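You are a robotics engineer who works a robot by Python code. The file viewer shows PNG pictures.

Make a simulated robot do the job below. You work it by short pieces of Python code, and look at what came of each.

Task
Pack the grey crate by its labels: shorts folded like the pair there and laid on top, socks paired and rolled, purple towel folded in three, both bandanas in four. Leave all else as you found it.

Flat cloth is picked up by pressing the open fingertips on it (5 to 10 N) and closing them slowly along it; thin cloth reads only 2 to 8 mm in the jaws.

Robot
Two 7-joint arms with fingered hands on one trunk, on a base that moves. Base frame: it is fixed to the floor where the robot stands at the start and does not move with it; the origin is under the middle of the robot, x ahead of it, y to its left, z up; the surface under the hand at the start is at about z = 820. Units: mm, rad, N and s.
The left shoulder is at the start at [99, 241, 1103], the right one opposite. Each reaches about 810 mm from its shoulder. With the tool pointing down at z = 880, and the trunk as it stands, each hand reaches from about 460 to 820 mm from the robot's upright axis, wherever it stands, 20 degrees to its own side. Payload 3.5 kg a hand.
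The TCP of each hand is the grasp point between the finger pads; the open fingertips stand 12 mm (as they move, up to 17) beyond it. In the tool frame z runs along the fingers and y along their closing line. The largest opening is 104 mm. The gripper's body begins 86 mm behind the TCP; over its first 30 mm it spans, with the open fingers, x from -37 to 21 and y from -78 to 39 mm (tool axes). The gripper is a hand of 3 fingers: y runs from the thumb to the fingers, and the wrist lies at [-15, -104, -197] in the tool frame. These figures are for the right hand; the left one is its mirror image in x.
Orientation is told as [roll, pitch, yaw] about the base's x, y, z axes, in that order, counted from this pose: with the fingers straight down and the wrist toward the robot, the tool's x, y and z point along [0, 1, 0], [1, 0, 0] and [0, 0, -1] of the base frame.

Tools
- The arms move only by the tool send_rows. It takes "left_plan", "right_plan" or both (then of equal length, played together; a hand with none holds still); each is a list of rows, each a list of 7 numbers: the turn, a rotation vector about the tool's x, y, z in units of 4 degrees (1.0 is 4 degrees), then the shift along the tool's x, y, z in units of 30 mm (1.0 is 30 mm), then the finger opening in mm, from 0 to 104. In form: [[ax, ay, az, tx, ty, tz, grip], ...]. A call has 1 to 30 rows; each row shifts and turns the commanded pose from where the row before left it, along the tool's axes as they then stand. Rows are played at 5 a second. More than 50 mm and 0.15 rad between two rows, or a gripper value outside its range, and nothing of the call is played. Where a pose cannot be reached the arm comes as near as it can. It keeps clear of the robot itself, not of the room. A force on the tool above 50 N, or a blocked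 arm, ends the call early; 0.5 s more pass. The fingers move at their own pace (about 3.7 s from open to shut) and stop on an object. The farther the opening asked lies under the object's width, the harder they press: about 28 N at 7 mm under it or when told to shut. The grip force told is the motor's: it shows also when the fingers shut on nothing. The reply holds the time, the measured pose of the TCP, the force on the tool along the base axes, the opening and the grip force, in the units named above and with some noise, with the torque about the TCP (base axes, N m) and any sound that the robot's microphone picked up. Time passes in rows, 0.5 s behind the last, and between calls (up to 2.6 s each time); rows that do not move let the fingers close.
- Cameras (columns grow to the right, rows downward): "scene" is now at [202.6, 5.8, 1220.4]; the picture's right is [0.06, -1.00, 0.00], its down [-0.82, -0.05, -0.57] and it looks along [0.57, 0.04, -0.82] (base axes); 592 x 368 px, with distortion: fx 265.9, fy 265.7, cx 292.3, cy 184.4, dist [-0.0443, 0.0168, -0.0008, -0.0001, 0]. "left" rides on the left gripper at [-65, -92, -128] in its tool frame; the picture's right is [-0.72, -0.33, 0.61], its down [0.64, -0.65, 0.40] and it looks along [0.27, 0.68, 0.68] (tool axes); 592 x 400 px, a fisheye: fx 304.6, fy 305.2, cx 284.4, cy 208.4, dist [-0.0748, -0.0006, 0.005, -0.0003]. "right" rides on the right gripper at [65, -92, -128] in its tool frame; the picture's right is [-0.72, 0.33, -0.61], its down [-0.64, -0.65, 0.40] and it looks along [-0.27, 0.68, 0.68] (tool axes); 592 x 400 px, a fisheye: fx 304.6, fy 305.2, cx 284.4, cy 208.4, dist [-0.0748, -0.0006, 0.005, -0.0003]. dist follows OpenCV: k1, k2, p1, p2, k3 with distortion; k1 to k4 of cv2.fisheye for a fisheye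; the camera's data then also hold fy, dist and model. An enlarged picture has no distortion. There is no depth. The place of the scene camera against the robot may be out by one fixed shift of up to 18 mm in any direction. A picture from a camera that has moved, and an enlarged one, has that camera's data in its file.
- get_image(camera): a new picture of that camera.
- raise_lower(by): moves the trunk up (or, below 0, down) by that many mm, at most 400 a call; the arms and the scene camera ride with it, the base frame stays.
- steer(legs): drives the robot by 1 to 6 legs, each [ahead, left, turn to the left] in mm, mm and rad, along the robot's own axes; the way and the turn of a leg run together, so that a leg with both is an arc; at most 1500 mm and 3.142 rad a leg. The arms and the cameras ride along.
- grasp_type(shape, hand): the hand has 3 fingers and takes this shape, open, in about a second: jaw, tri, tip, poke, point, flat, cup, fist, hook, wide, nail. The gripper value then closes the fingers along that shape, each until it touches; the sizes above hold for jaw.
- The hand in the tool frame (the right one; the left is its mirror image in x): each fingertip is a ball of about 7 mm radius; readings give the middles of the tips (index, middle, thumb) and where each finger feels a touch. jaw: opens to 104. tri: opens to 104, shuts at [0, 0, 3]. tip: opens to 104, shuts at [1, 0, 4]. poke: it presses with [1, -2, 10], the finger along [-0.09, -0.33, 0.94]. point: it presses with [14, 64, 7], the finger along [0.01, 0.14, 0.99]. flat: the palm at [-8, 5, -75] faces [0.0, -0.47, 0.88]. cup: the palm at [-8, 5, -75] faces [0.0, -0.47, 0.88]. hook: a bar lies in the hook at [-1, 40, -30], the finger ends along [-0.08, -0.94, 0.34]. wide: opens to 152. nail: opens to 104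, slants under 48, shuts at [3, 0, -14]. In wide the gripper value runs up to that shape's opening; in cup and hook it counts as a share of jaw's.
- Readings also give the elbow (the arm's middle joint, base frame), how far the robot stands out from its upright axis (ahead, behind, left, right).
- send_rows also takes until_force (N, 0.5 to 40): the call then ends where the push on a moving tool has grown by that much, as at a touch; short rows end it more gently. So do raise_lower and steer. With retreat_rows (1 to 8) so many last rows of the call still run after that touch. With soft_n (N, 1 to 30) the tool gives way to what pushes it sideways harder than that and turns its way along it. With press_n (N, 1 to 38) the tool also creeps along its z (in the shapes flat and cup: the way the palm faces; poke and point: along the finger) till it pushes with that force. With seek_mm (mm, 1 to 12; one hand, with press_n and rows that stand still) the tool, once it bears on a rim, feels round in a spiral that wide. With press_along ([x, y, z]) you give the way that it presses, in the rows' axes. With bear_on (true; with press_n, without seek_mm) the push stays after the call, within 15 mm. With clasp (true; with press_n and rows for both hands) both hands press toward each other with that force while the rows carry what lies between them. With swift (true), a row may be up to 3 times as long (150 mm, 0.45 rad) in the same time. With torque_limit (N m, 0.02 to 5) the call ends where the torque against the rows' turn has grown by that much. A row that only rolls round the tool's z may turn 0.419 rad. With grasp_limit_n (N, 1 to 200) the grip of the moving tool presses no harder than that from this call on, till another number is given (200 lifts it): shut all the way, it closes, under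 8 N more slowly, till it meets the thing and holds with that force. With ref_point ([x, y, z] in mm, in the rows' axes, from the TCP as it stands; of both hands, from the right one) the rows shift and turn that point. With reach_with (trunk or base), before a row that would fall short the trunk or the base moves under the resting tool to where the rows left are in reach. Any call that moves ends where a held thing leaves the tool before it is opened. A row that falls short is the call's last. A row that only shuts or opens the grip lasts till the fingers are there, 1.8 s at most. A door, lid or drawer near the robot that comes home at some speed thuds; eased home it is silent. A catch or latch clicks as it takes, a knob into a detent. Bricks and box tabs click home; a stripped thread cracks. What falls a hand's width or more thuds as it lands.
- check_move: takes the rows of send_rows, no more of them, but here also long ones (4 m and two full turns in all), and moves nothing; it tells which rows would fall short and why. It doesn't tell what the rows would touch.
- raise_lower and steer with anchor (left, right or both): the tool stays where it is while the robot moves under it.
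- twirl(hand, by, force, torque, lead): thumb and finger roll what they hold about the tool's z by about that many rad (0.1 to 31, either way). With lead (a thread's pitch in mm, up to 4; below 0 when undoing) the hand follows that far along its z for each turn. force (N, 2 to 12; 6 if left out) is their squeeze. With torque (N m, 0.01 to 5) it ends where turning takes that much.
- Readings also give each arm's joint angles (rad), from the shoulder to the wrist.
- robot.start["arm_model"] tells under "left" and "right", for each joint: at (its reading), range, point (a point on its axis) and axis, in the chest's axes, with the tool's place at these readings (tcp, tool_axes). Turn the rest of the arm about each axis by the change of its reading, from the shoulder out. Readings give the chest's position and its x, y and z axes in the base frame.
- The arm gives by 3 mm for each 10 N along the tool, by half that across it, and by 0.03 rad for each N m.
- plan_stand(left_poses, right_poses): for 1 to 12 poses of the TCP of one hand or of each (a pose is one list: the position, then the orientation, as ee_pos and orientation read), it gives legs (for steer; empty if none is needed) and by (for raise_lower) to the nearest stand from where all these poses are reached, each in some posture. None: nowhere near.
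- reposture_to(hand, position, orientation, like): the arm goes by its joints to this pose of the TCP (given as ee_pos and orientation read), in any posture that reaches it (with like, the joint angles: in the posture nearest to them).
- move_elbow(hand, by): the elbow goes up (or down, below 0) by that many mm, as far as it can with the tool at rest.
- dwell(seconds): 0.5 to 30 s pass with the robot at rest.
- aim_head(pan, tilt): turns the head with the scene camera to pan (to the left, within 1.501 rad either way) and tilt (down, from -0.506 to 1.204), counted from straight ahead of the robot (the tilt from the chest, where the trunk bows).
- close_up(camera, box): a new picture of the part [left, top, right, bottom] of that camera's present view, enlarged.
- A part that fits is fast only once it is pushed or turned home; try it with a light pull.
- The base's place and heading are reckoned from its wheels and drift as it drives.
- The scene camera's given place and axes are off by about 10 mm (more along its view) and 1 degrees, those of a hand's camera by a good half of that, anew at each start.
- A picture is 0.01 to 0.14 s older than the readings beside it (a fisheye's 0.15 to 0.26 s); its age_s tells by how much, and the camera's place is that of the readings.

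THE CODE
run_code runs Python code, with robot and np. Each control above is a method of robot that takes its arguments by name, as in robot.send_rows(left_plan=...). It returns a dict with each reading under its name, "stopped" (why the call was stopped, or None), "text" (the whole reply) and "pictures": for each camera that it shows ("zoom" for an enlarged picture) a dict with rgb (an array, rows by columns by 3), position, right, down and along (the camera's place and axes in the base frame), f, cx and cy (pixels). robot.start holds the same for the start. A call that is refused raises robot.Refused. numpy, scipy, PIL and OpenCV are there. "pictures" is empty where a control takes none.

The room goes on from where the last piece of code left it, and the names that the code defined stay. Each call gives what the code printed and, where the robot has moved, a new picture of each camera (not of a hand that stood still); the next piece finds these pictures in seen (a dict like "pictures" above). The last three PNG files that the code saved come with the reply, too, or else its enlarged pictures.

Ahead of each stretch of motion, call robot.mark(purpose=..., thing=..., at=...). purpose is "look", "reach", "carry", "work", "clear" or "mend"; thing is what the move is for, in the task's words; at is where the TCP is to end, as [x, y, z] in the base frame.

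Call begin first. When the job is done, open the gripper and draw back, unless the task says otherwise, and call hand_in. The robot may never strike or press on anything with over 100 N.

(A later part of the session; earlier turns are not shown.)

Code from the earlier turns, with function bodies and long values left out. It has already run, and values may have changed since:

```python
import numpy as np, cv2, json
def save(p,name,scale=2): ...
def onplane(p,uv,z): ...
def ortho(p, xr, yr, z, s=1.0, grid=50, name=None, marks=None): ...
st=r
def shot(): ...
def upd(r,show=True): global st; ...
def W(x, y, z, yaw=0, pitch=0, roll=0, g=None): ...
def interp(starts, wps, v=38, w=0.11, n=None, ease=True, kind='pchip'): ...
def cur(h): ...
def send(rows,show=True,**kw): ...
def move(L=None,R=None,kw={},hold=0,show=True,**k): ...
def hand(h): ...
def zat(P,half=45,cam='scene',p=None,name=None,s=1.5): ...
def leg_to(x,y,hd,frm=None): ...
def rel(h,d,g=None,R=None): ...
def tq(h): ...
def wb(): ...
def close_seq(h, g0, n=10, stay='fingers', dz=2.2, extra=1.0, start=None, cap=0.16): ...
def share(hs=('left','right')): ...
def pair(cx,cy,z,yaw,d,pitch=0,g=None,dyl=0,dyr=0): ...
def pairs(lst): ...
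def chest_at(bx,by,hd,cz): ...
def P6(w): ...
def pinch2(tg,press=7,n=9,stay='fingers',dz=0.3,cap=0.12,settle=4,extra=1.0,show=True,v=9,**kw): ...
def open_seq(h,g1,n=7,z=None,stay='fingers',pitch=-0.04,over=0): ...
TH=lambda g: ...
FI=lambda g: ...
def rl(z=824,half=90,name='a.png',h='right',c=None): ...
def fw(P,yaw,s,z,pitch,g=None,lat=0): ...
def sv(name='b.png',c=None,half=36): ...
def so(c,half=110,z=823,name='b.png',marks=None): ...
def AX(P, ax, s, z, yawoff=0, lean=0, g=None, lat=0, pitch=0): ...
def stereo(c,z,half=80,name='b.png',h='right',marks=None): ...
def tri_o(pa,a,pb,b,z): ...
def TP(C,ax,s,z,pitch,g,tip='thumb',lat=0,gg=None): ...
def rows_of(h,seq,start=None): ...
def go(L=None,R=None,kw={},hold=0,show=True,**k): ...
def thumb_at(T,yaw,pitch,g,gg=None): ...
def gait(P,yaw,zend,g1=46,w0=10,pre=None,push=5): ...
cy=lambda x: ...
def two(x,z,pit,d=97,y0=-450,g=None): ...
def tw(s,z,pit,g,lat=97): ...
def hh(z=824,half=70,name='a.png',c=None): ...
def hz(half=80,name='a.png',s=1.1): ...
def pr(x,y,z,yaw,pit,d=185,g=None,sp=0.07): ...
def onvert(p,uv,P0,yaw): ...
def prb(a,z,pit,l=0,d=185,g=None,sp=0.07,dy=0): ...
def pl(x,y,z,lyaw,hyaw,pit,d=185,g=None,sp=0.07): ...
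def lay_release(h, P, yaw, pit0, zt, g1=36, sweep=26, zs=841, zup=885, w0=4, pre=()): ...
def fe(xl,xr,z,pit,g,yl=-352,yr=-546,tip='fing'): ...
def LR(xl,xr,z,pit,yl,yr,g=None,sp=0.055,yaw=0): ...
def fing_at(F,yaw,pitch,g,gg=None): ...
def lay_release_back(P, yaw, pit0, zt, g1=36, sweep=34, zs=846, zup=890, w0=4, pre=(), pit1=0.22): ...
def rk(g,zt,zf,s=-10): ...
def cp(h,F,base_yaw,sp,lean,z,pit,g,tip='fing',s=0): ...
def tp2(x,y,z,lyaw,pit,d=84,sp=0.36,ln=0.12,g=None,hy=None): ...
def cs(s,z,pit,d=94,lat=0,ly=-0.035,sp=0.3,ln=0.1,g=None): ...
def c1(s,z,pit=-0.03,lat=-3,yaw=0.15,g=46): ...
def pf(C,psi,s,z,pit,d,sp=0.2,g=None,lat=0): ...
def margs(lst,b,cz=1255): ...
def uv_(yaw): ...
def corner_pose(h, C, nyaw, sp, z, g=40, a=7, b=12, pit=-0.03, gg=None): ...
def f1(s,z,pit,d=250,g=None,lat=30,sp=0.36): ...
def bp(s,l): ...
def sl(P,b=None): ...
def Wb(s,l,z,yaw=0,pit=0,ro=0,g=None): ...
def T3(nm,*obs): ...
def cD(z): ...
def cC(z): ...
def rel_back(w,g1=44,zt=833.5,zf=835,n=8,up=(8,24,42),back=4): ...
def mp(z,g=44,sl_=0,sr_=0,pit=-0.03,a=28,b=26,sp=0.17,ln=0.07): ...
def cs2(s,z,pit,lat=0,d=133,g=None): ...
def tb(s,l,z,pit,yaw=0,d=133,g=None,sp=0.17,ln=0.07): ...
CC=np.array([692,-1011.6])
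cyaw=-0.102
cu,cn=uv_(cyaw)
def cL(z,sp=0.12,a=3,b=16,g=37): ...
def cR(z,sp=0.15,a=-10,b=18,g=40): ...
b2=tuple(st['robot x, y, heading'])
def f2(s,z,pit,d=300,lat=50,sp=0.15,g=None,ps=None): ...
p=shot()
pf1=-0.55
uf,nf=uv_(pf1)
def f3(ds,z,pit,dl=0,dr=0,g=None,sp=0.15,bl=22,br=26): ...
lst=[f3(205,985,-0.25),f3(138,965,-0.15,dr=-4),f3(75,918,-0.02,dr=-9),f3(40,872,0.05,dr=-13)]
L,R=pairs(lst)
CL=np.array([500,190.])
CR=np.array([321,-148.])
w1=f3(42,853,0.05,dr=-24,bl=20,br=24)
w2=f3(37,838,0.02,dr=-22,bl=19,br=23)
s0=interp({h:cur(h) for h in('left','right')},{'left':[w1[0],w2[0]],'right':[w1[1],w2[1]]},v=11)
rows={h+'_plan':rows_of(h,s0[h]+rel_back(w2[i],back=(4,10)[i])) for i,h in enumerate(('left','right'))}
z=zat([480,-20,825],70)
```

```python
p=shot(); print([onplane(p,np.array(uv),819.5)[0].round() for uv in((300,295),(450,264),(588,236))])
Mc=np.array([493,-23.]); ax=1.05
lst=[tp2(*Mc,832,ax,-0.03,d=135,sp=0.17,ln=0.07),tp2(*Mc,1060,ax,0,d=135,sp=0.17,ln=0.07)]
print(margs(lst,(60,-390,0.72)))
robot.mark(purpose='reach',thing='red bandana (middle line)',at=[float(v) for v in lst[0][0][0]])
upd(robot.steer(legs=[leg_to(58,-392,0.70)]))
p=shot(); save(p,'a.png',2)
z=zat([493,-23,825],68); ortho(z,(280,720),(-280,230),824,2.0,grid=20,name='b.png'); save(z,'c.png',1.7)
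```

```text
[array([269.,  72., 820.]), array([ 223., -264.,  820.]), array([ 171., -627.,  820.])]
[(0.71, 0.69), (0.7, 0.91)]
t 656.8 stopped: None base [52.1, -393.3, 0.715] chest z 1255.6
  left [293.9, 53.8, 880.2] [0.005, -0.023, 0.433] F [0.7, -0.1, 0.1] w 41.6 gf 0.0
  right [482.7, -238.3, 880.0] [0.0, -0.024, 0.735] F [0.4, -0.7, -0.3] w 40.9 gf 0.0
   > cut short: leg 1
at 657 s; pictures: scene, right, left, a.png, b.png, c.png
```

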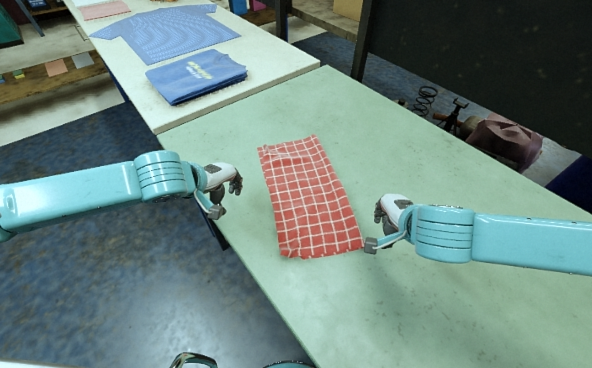

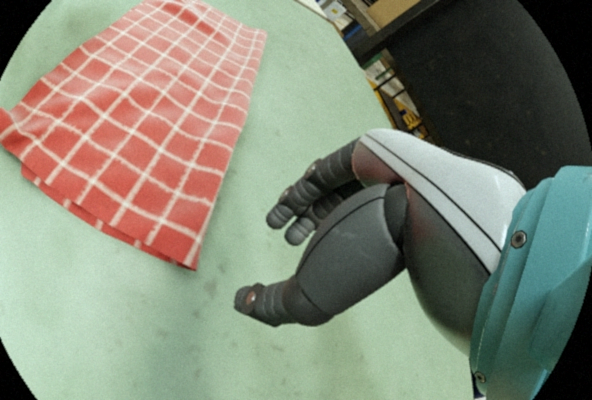

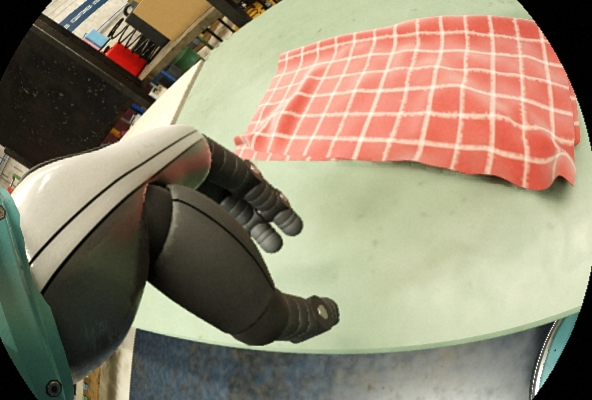

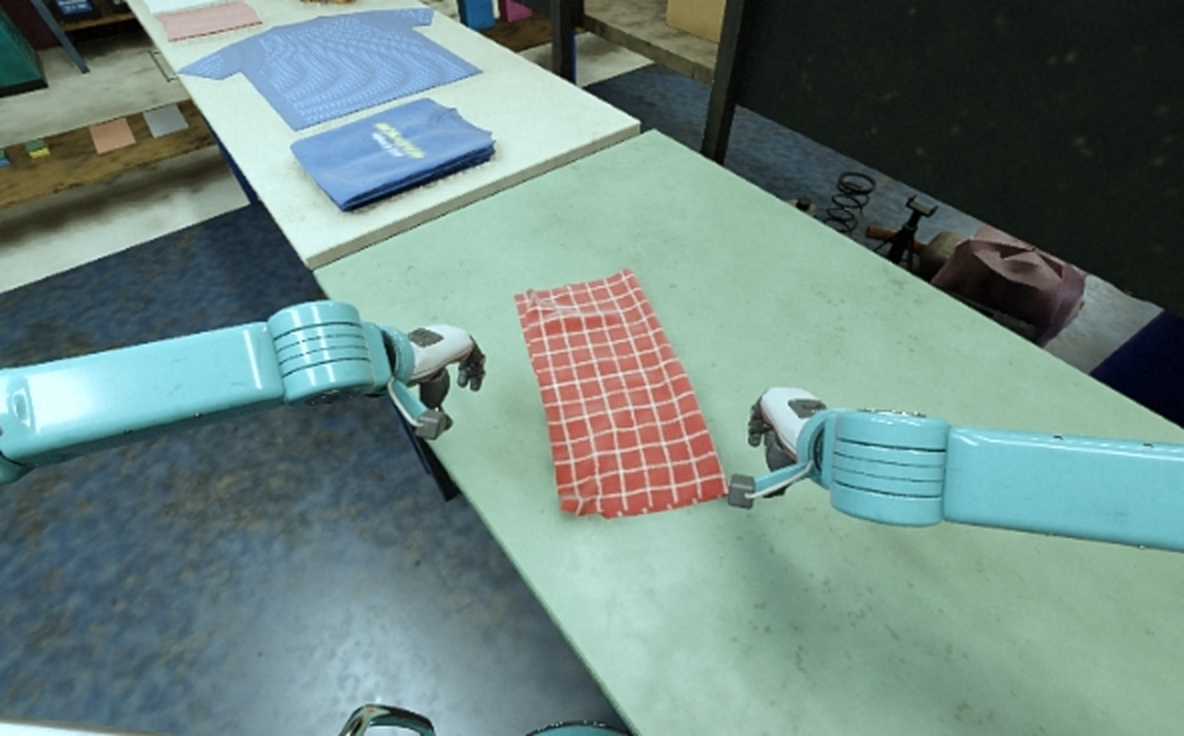

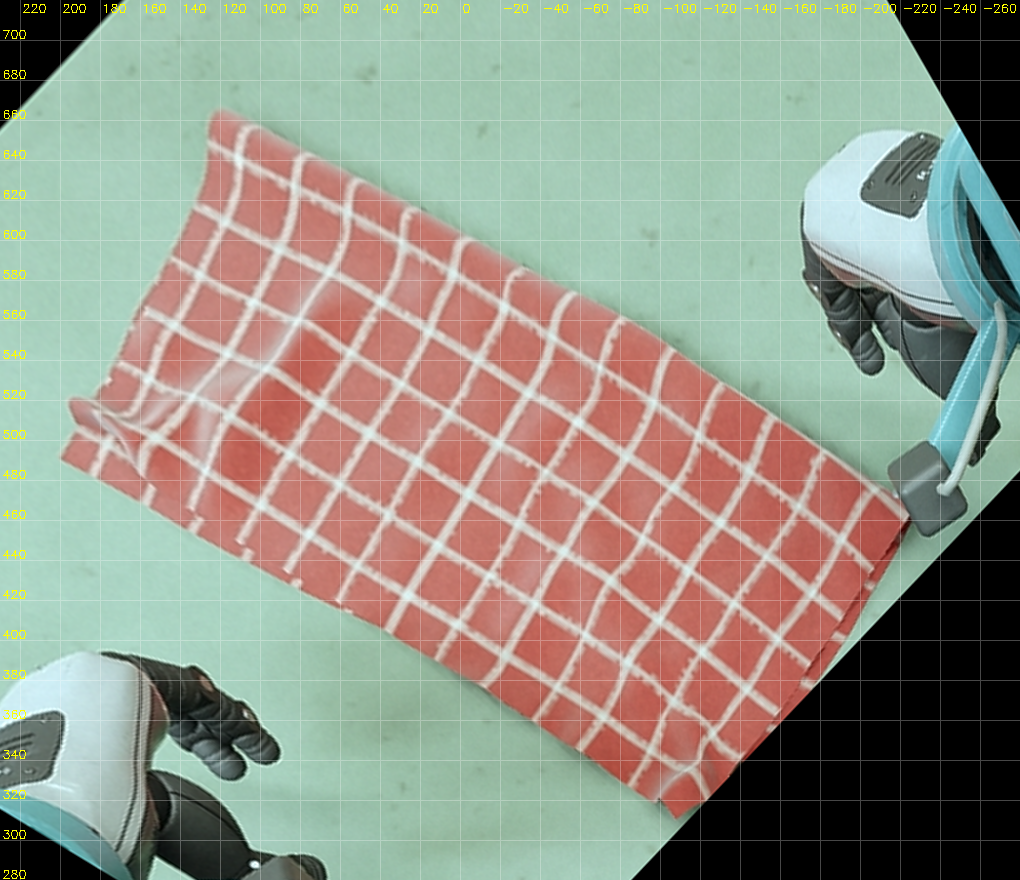

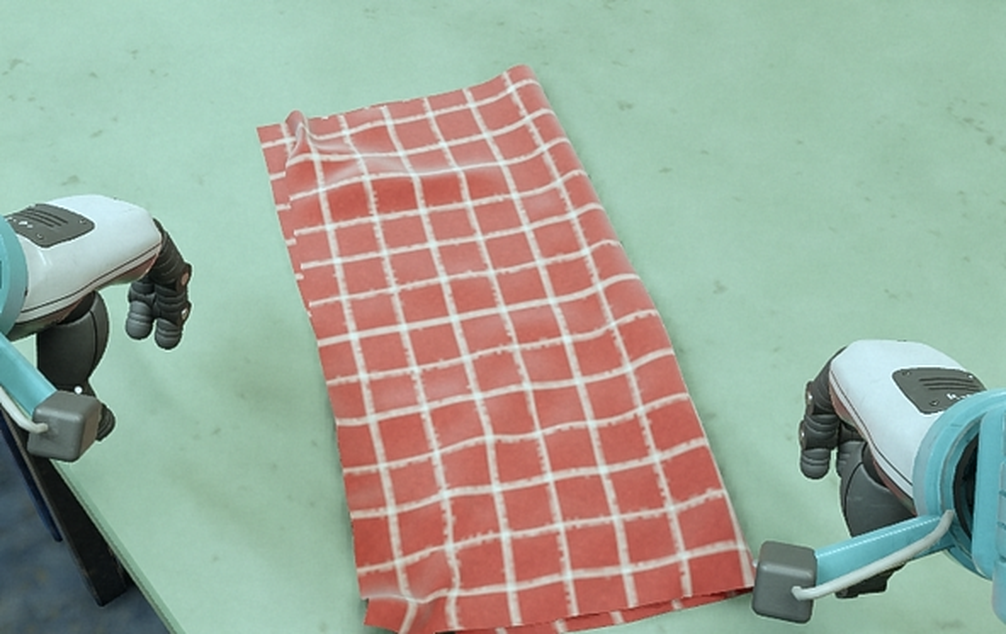

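```python
H0=np.array([404,36.]); F0=np.array([569,-57.]); dv=(F0-H0)/np.linalg.norm(F0-H0); ax=float(np.arctan2(dv[1],dv[0])+np.pi/2); print(ax,np.linalg.norm(F0-H0))
w=mp(862); go(L=[w[0]],R=[w[1]],v=30)
hh(824,70)
```

```text
1.0575440539286356 189.40432941197517
8 rows: every row is in reach
t 659.5 stopped: None base [52.3, -393.5, 0.715] chest z 1256.2
  left [428.3, 22.6, 865.2] [-0.066, -0.026, 0.887] F [-0.2, 0.3, 0.2] w 41.6 gf 0.0
  right [546.6, -44.5, 864.4] [0.07, -0.031, 1.225] F [0.1, -0.2, 0.1] w 40.9 gf 0.1
   > left joints allow a turn about the tool's z of: [1.047, -1.396]
   > right joints allow a turn about the tool's z of: [1.571, 0.0]
at 660 s; pictures: scene, right, left, a.png
```

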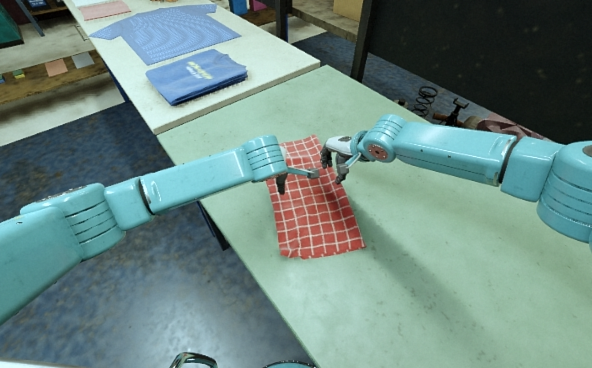

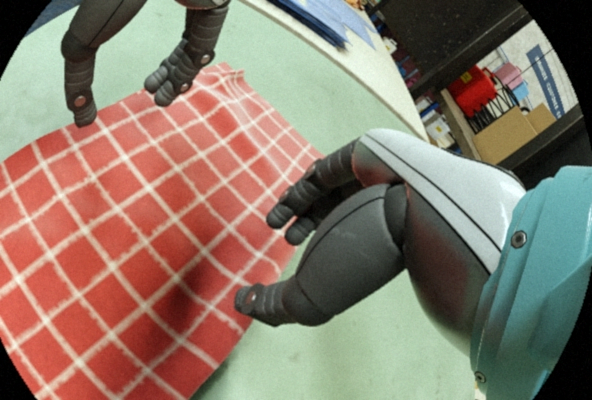

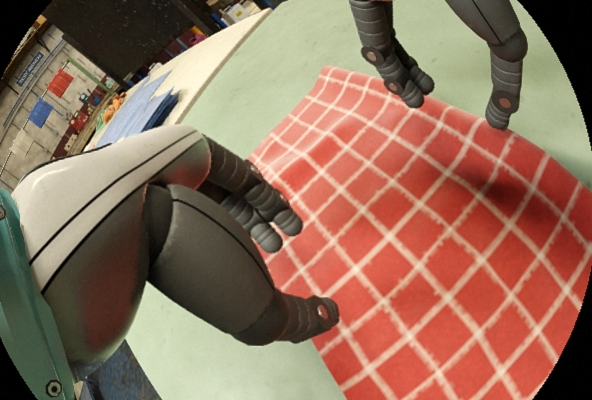

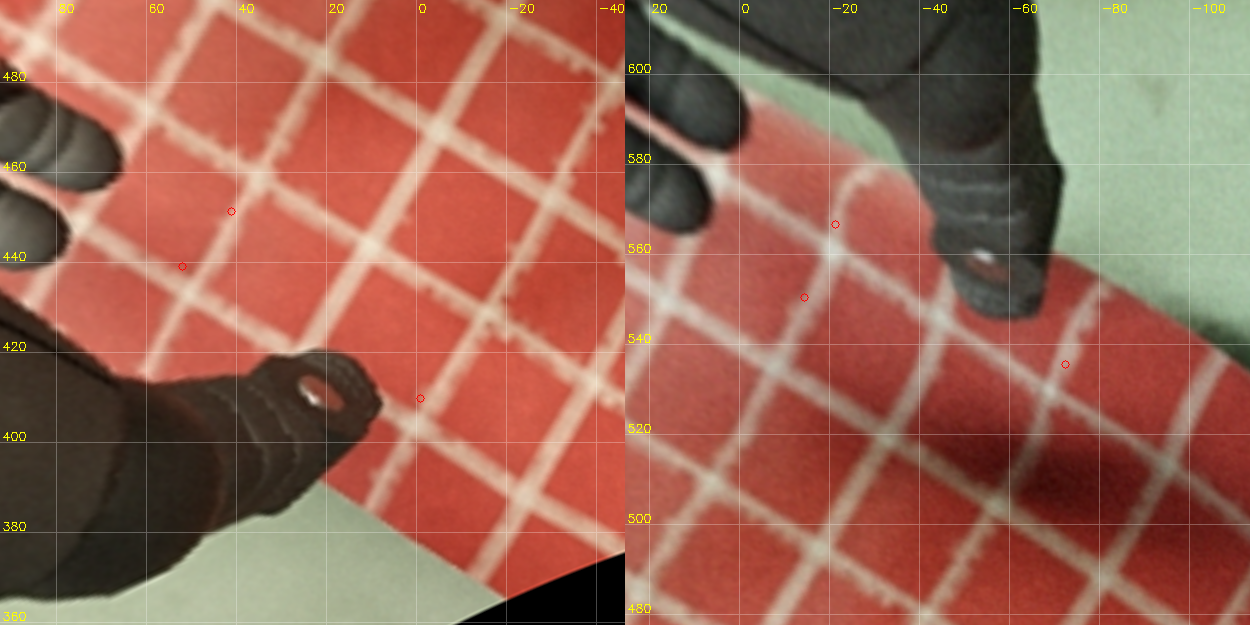

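```python
kw_=dict(sl_=-1.5,sr_=-0.5,a=30,b=31,sp=0.19,ln=0.08,g=44)
w=mp(839,**kw_); move(L=[w[0]],R=[w[1]],v=20,show=False)
w=mp(830,**kw_)
pinch2({'left':w[0],'right':w[1]},press=7,n=11,stay='mid',dz=0.0,cap=0.12,settle=3)
print(st['left_fingertips'],st['right_fingertips'])
hz(90,'b.png')
if min(st['left_width'],st['right_width'])>2:
    robot.mark(purpose='work',thing='red bandana (second fold)',at=[430,20,1060])
    go(L=[rel('left',[1,-0.5,65])],R=[rel('right',[-1,0.5,64])],v=18)
    print(st['left_fingertips'],st['right_fingertips'])
    hz(120)
    z=zat([470,0,850],45); save((255*(z['rgb']/255.)**0.9).astype(np.uint8),'c.png',1.6)
```

```text
t 665.4 stopped: None base [52.2, -393.5, 0.715] chest z 1255.5
  left [432.3, 18.9, 830.5] [-0.084, -0.079, 0.869] F [3.7, -0.6, 8.2] w 10.5 gf 28.1
  right [539.6, -39.2, 831.5] [0.086, -0.082, 1.25] F [-1.8, 0.3, 8.0] w 4.5 gf 27.6
   > left joints allow a turn about the tool's z of: [1.047, -1.222]
   > right joints allow a turn about the tool's z of: [1.571, 0.0]
[[-0.5, 11.2, 3.6], [10.8, 10.7, 1.6], [1.6, -2.6, -0.3]] [[4.3, 10.0, 4.3], [-11.7, 7.3, 2.3], [0.2, -2.1, 0.0]]
5 rows: every row is in reach
t 667.1 stopped: None base [52.3, -393.5, 0.715] chest z 1255.4
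  left [431.6, 19.3, 890.8] [-0.08, -0.073, 0.869] F [0.8, -0.7, 0.1] w 9.4 gf 28.0
  right [540.7, -40.9, 890.5] [0.082, -0.072, 1.246] F [-0.1, -0.2, -0.7] w 1.4 gf 27.7
   > left joints allow a turn about the tool's z of: [2.094, -1.571]
   > right joints allow a turn about the tool's z of: [1.745, 0.0]
[[-1.3, 11.7, 3.3], [10.8, 9.9, 2.2], [-0.2, -2.9, 0.2]] [[6.1, 10.0, 5.6], [-11.7, 4.7, 2.3], [2.0, -0.6, -0.7]]
at 667 s; pictures: scene, right, left, b.png, a.png, c.png
```

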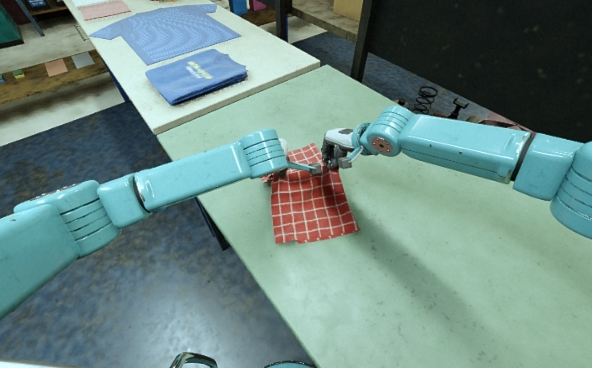

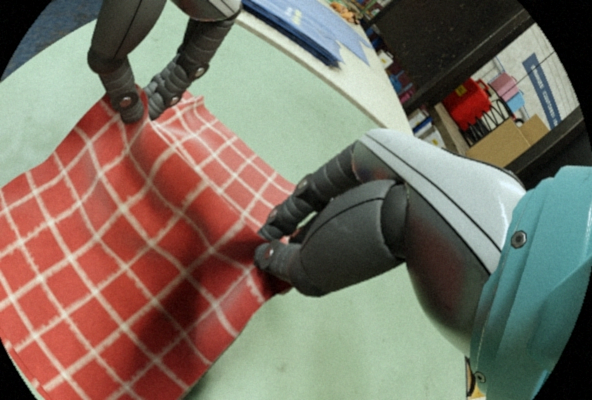

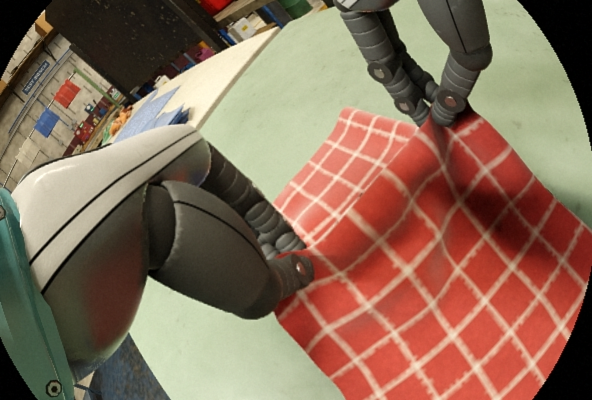

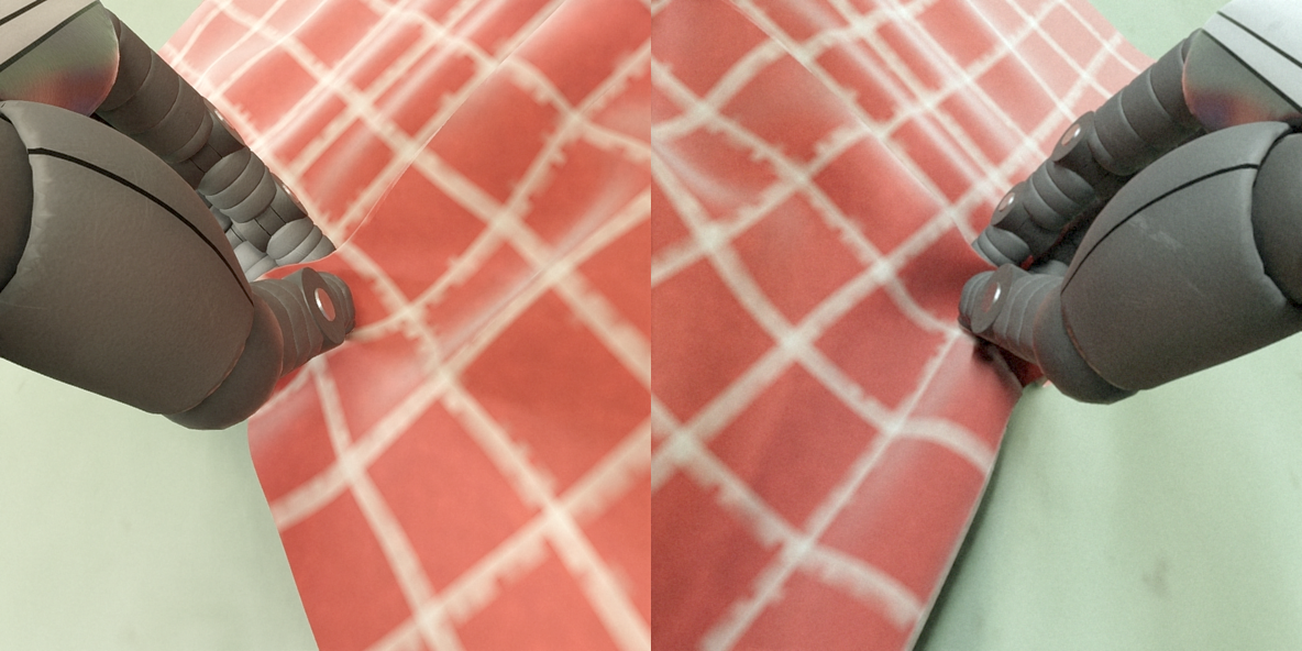

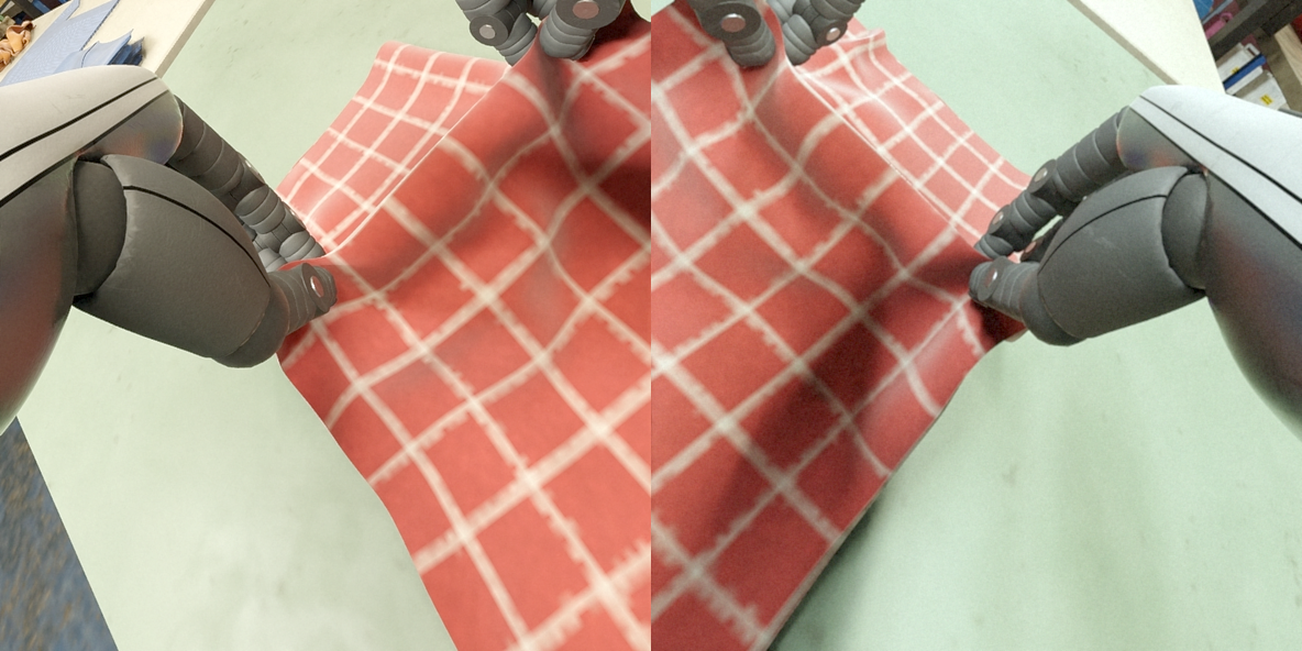

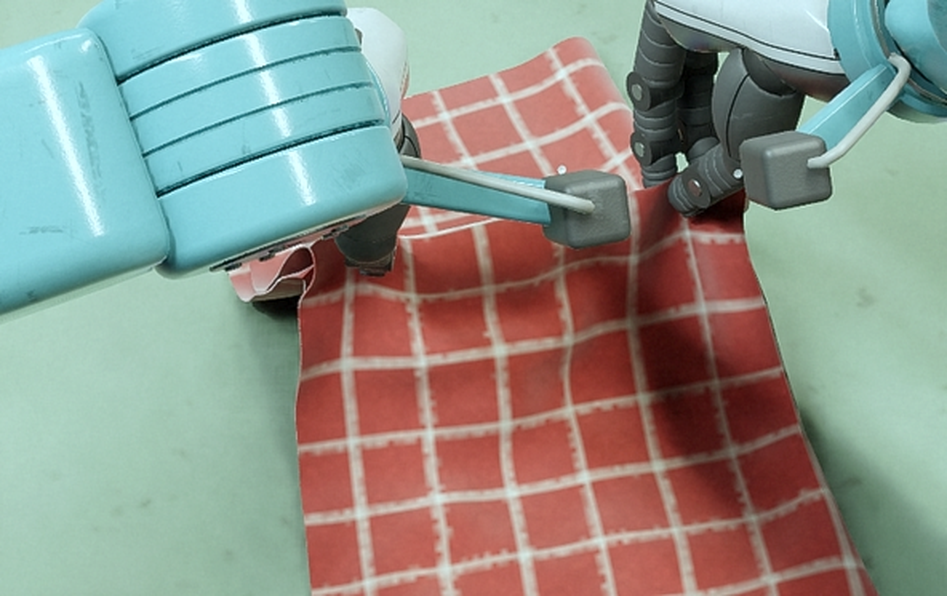

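```python
p=shot(); save(p,'a.png',2)
Mx=(np.array(st['left_ee_pos'])+np.array(st['right_ee_pos']))/2
print(Mx)
z=zat([Mx[0],Mx[1],840],half=95,p=p,name='b.png')
print(ax)
```

```text
[486.15 -10.8  890.65]
1.0575440539286356
at 667 s; pictures: a.png, b.png
```

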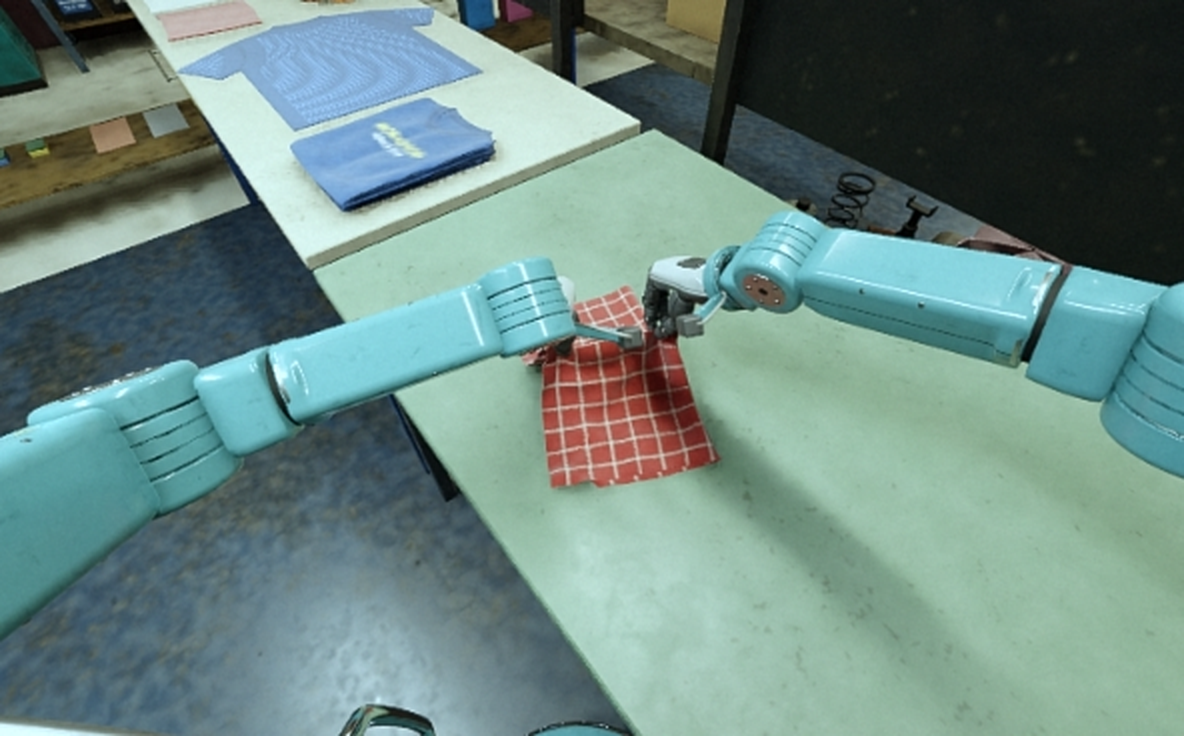

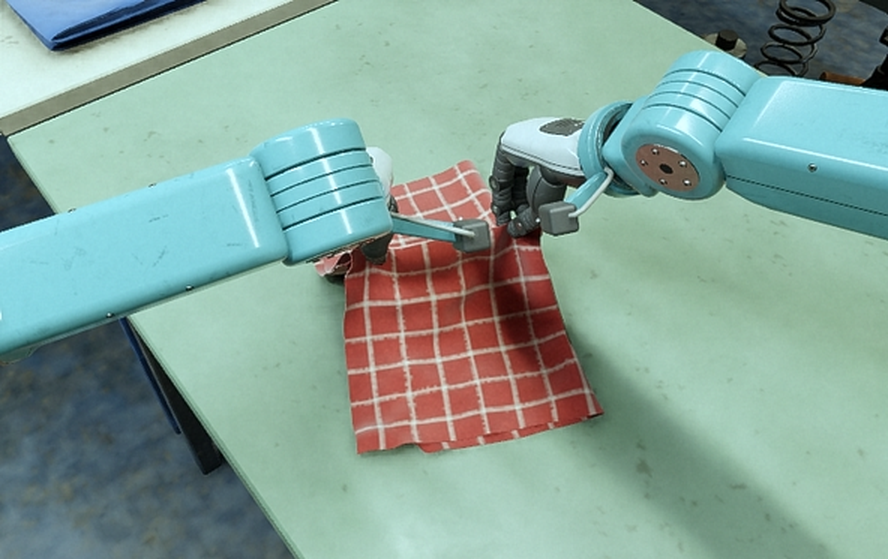

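```python
print(st['clock'], st['left_ee_pos'], st['right_ee_pos'])
pl=hand('left'); pr=hand('right'); save(pl,'a.png',1.7); save(pr,'b.png',1.7)
z=zat([st['left_ee_pos'][0]-20,st['left_ee_pos'][1]+20,860],half=40,name='c.png')
```

```text
667.1 [431.6, 19.3, 890.8] [540.7, -40.9, 890.5]
at 667 s; pictures: a.png, b.png, c.png
```

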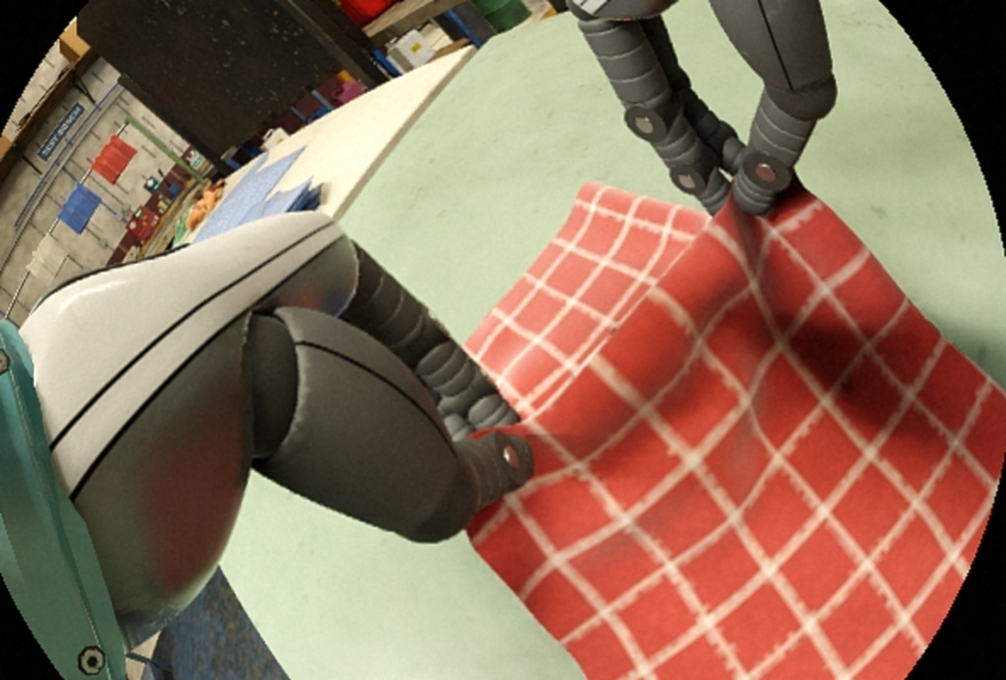

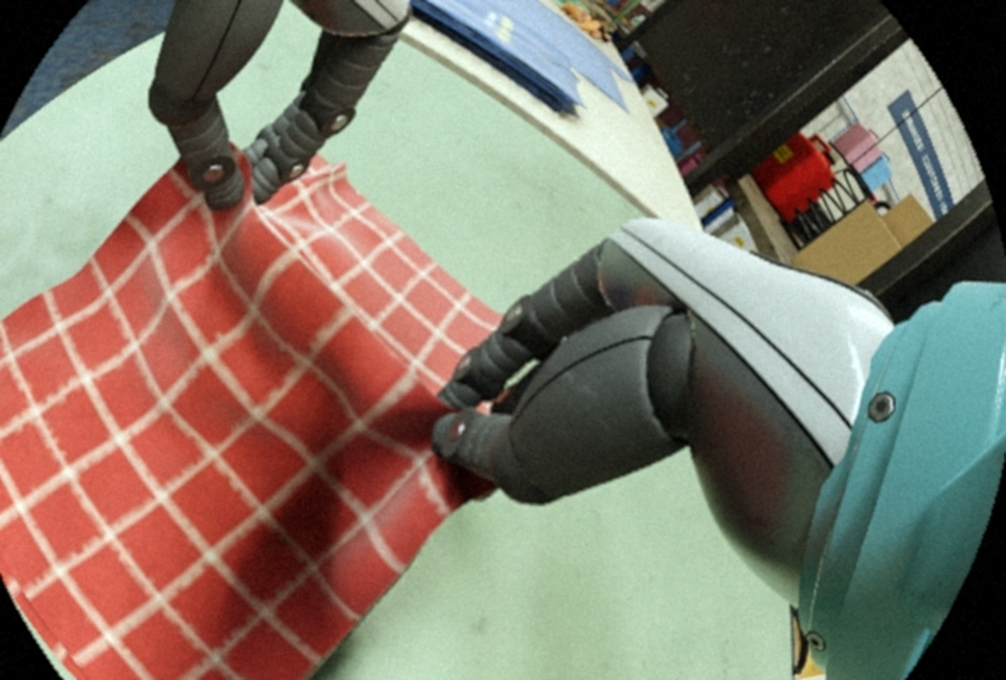

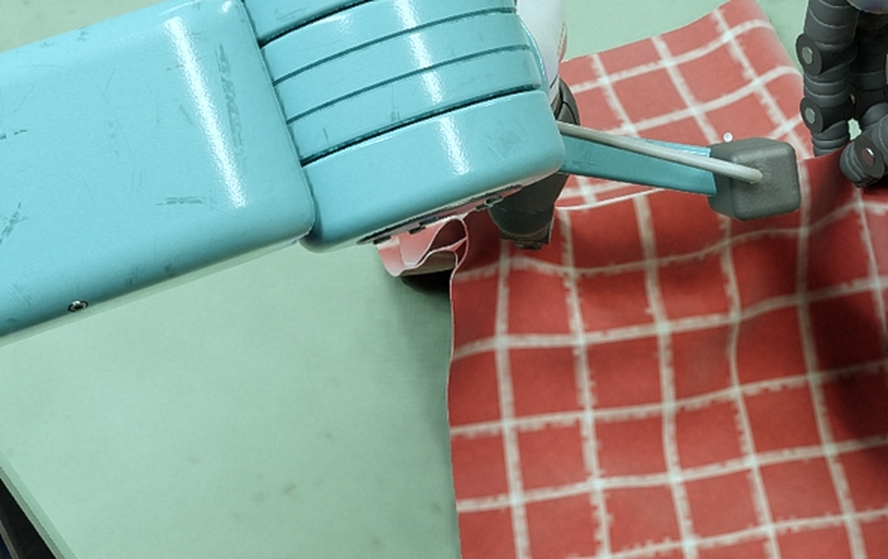

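```python
Mx=((np.array(st['left_ee_pos'])+np.array(st['right_ee_pos']))/2)[:2]
d0=np.linalg.norm(np.array(st['left_ee_pos'])[:2]-np.array(st['right_ee_pos'])[:2]); print(d0)
lst=[tp2(*Mx,985,ax,-0.05,d=d0,sp=0.19,ln=0.08),tp2(*Mx,1050,ax,-0.03,d=d0,sp=0.19,ln=0.08)]
print(margs(lst,st['robot x, y, heading']))
robot.mark(purpose='work',thing='red bandana',at=[float(Mx[0]),float(Mx[1]),1050.])
L,R=pairs(lst)
r=go(L,R,v=16)
p=shot(); z=zat([Mx[0],Mx[1],930],half=110,p=p,name='a.png')
```

```text
124.60678151689821
[(0.73, 0.86), (0.7, 0.86)]
11 rows: every row is in reach
t 669.7 stopped: None base [52.3, -393.5, 0.715] chest z 1254.4
  left [432.0, 19.7, 1049.3] [-0.078, -0.031, 0.867] F [0.8, -0.3, -0.8] w 9.4 gf 28.2
  right [539.7, -40.7, 1050.2] [0.077, -0.026, 1.255] F [0.1, -0.4, -0.6] w 1.4 gf 27.9
   > left joints allow a turn about the tool's z of: [2.269, -1.745]
   > right joints allow a turn about the tool's z of: [1.92, -1.047]
at 670 s; pictures: scene, right, left, a.png
```

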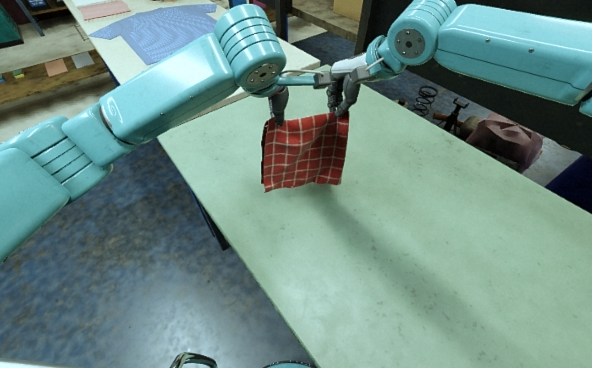

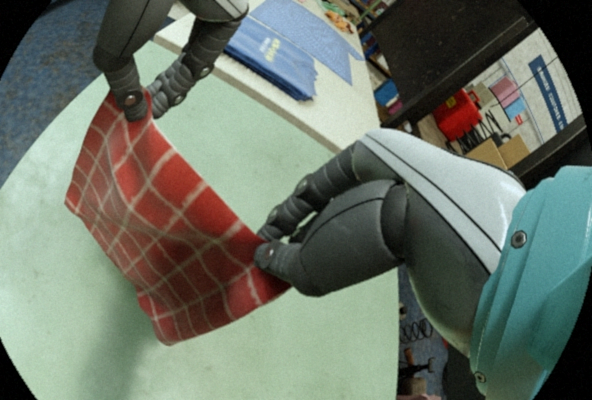

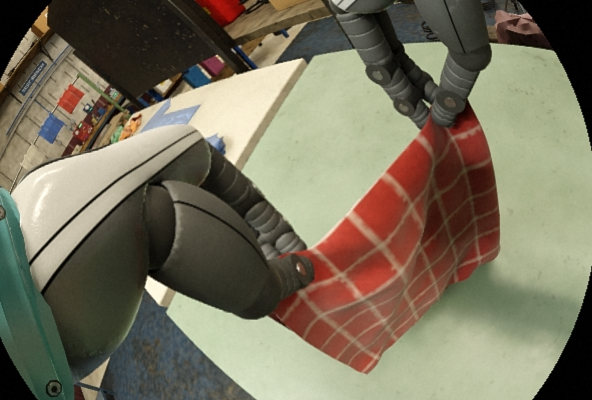

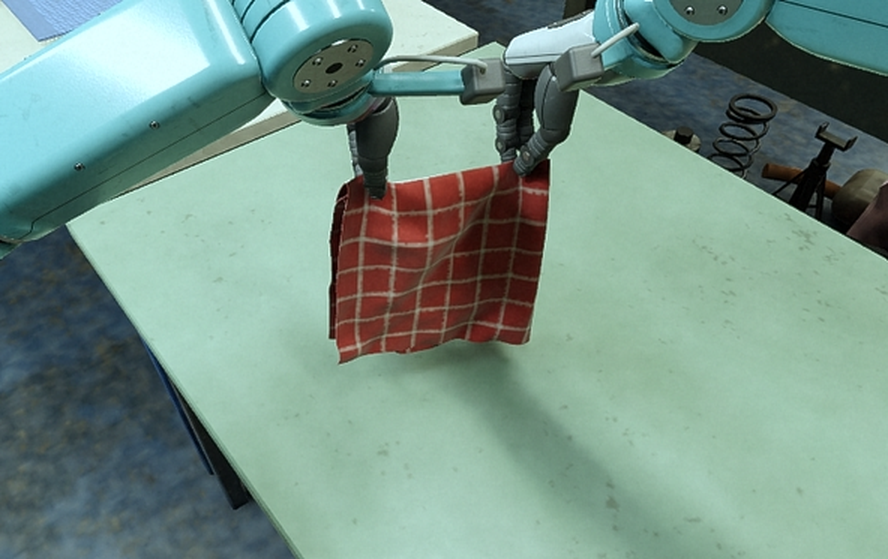

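```python
z=zat([420,25,950],half=42,name='a.png')
lg=leg_to(40,-925,-0.082); print(lg)
bx,by,bh=st['robot x, y, heading']
for f in np.linspace(0,1,11):
    dh=lg[2]*f; m=bh+dh/2; k=np.sinc(dh/2/np.pi)
    x=bx+f*k*(lg[0]*np.cos(m)-lg[1]*np.sin(m)); y=by+f*k*(lg[0]*np.sin(m)+lg[1]*np.cos(m))
    print(round(f,1),round(x),round(y),round(bh+dh,2),'edge',round(243+0.11*y),'gap',round(243+0.11*y-x))
lst=[tb(520,0,1165,0,d=d0,sp=0.19,ln=0.08)]
print(margs(lst,st['robot x, y, heading']))
print(CC,cyaw,cu,cn)
```

```text
[-181.89037743769157, -514.7896077318585, -0.7969999999999999]
0.0 52 -394 0.72 edge 200 gap 147
0.1 70 -445 0.64 edge 194 gap 124
0.2 84 -498 0.56 edge 188 gap 104
0.3 94 -552 0.48 edge 182 gap 89
0.4 99 -606 0.4 edge 176 gap 77
0.5 100 -660 0.32 edge 170 gap 71
0.6 96 -715 0.24 edge 164 gap 68
0.7 89 -769 0.16 edge 158 gap 70
0.8 77 -822 0.08 edge 153 gap 76
0.9 60 -874 -0.0 edge 147 gap 86
1.0 40 -925 -0.08 edge 141 gap 101
[(0.71, 0.71)]
[  692.  -1011.6] -0.102 [ 0.995 -0.102] [0.102 0.995]
at 671 s; pictures: a.png
```

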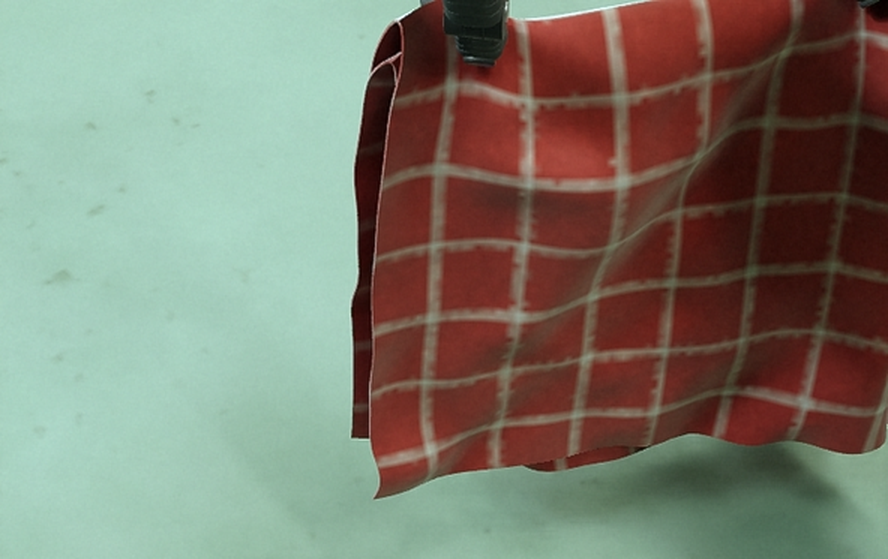

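```python
robot.mark(purpose='carry',thing='red bandana',at=[558.,-968.,1165.])
L,R=pairs([tb(520,0,1165,0,d=d0,sp=0.19,ln=0.08)])
r=go(L,R,v=18,w=0.05)
mid=(30,-660,0.30)
l1=leg_to(*mid); l2=leg_to(40,-925,-0.082,frm=mid); print(l1,l2)
print(st['left_width'],st['right_width'])
z=zat(list((np.array(st['left_ee_pos'])+np.array(st['right_ee_pos']))/2-[0,0,100]),half=100,name='a.png')
```

```text
9 rows: every row is in reach
t 673.2 stopped: None base [52.3, -393.5, 0.715] chest z 1255.5
  left [404.3, -4.9, 1165.1] [-0.082, 0.0, 0.525] F [1.5, -0.6, -1.1] w 9.4 gf 28.0
  right [486.2, -99.8, 1163.8] [0.08, 0.0, 0.902] F [0.4, 0.0, -0.4] w 1.4 gf 28.4
   > left joints allow a turn about the tool's z of: [2.094, -2.094]
   > right joints allow a turn about the tool's z of: [2.094, -2.269]
[-150.08139603467274, -223.6749176660772, -0.415] [-19.0025109301794, -266.1303362402147, -0.382]
9.4 1.4
at 674 s; pictures: scene, right, left, a.png
```

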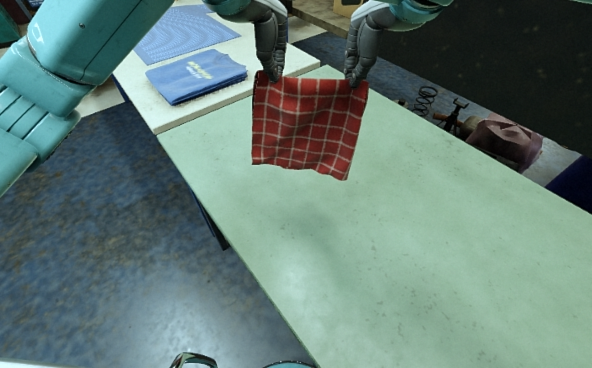

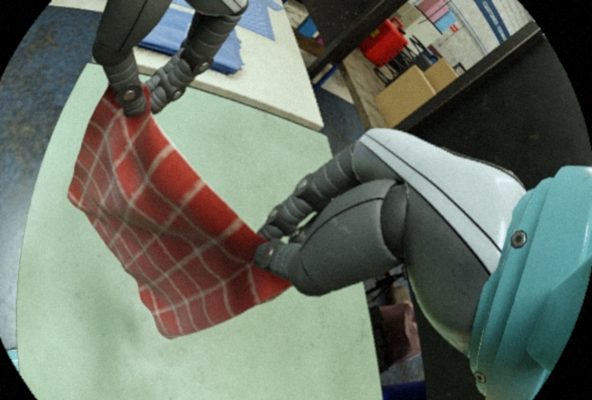

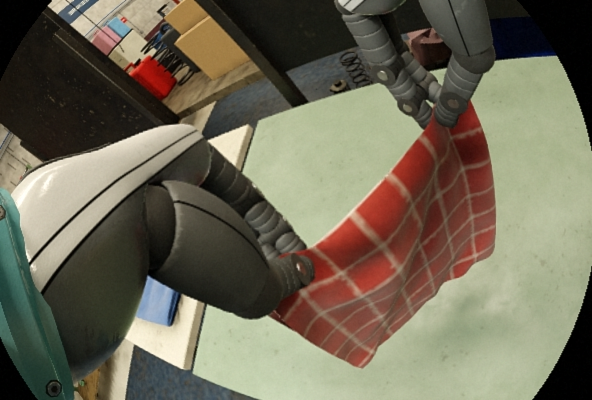

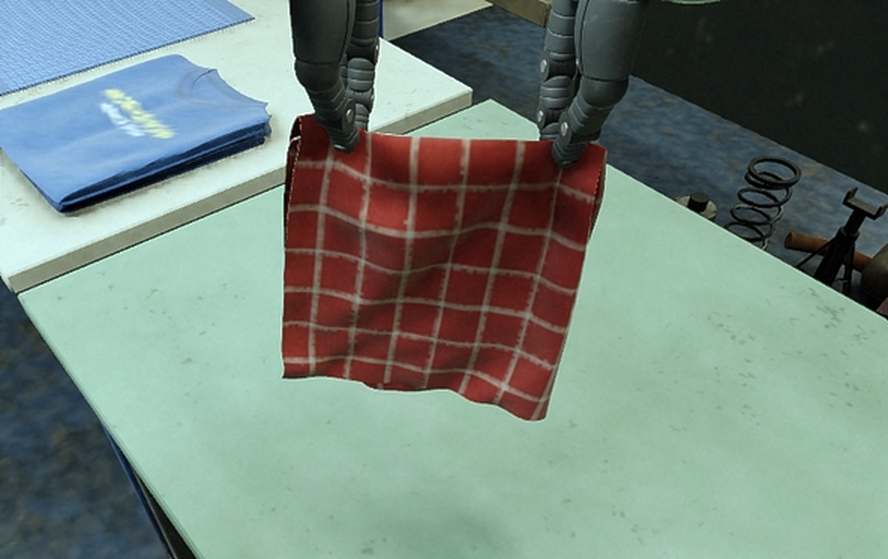

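```python
robot.mark(purpose='carry',thing='red bandana',at=[558.,-968.,1165.])
r=upd(robot.steer(legs=[l1,l2]))
p=shot(); save(p,'a.png',2)
```

```text
t 677.6 stopped: None base [36.2, -914.7, -0.093] chest z 1255.5
  left [559.2, -903.8, 1164.9] [-0.082, 0.0, -0.288] F [0.3, -0.6, 0.0] w 2.1 gf 28.5
  right [546.1, -1028.7, 1163.7] [0.08, 0.0, 0.089] F [-0.5, -0.5, -0.2] w 1.0 gf 27.7
at 678 s; pictures: scene, right, left, a.png
```

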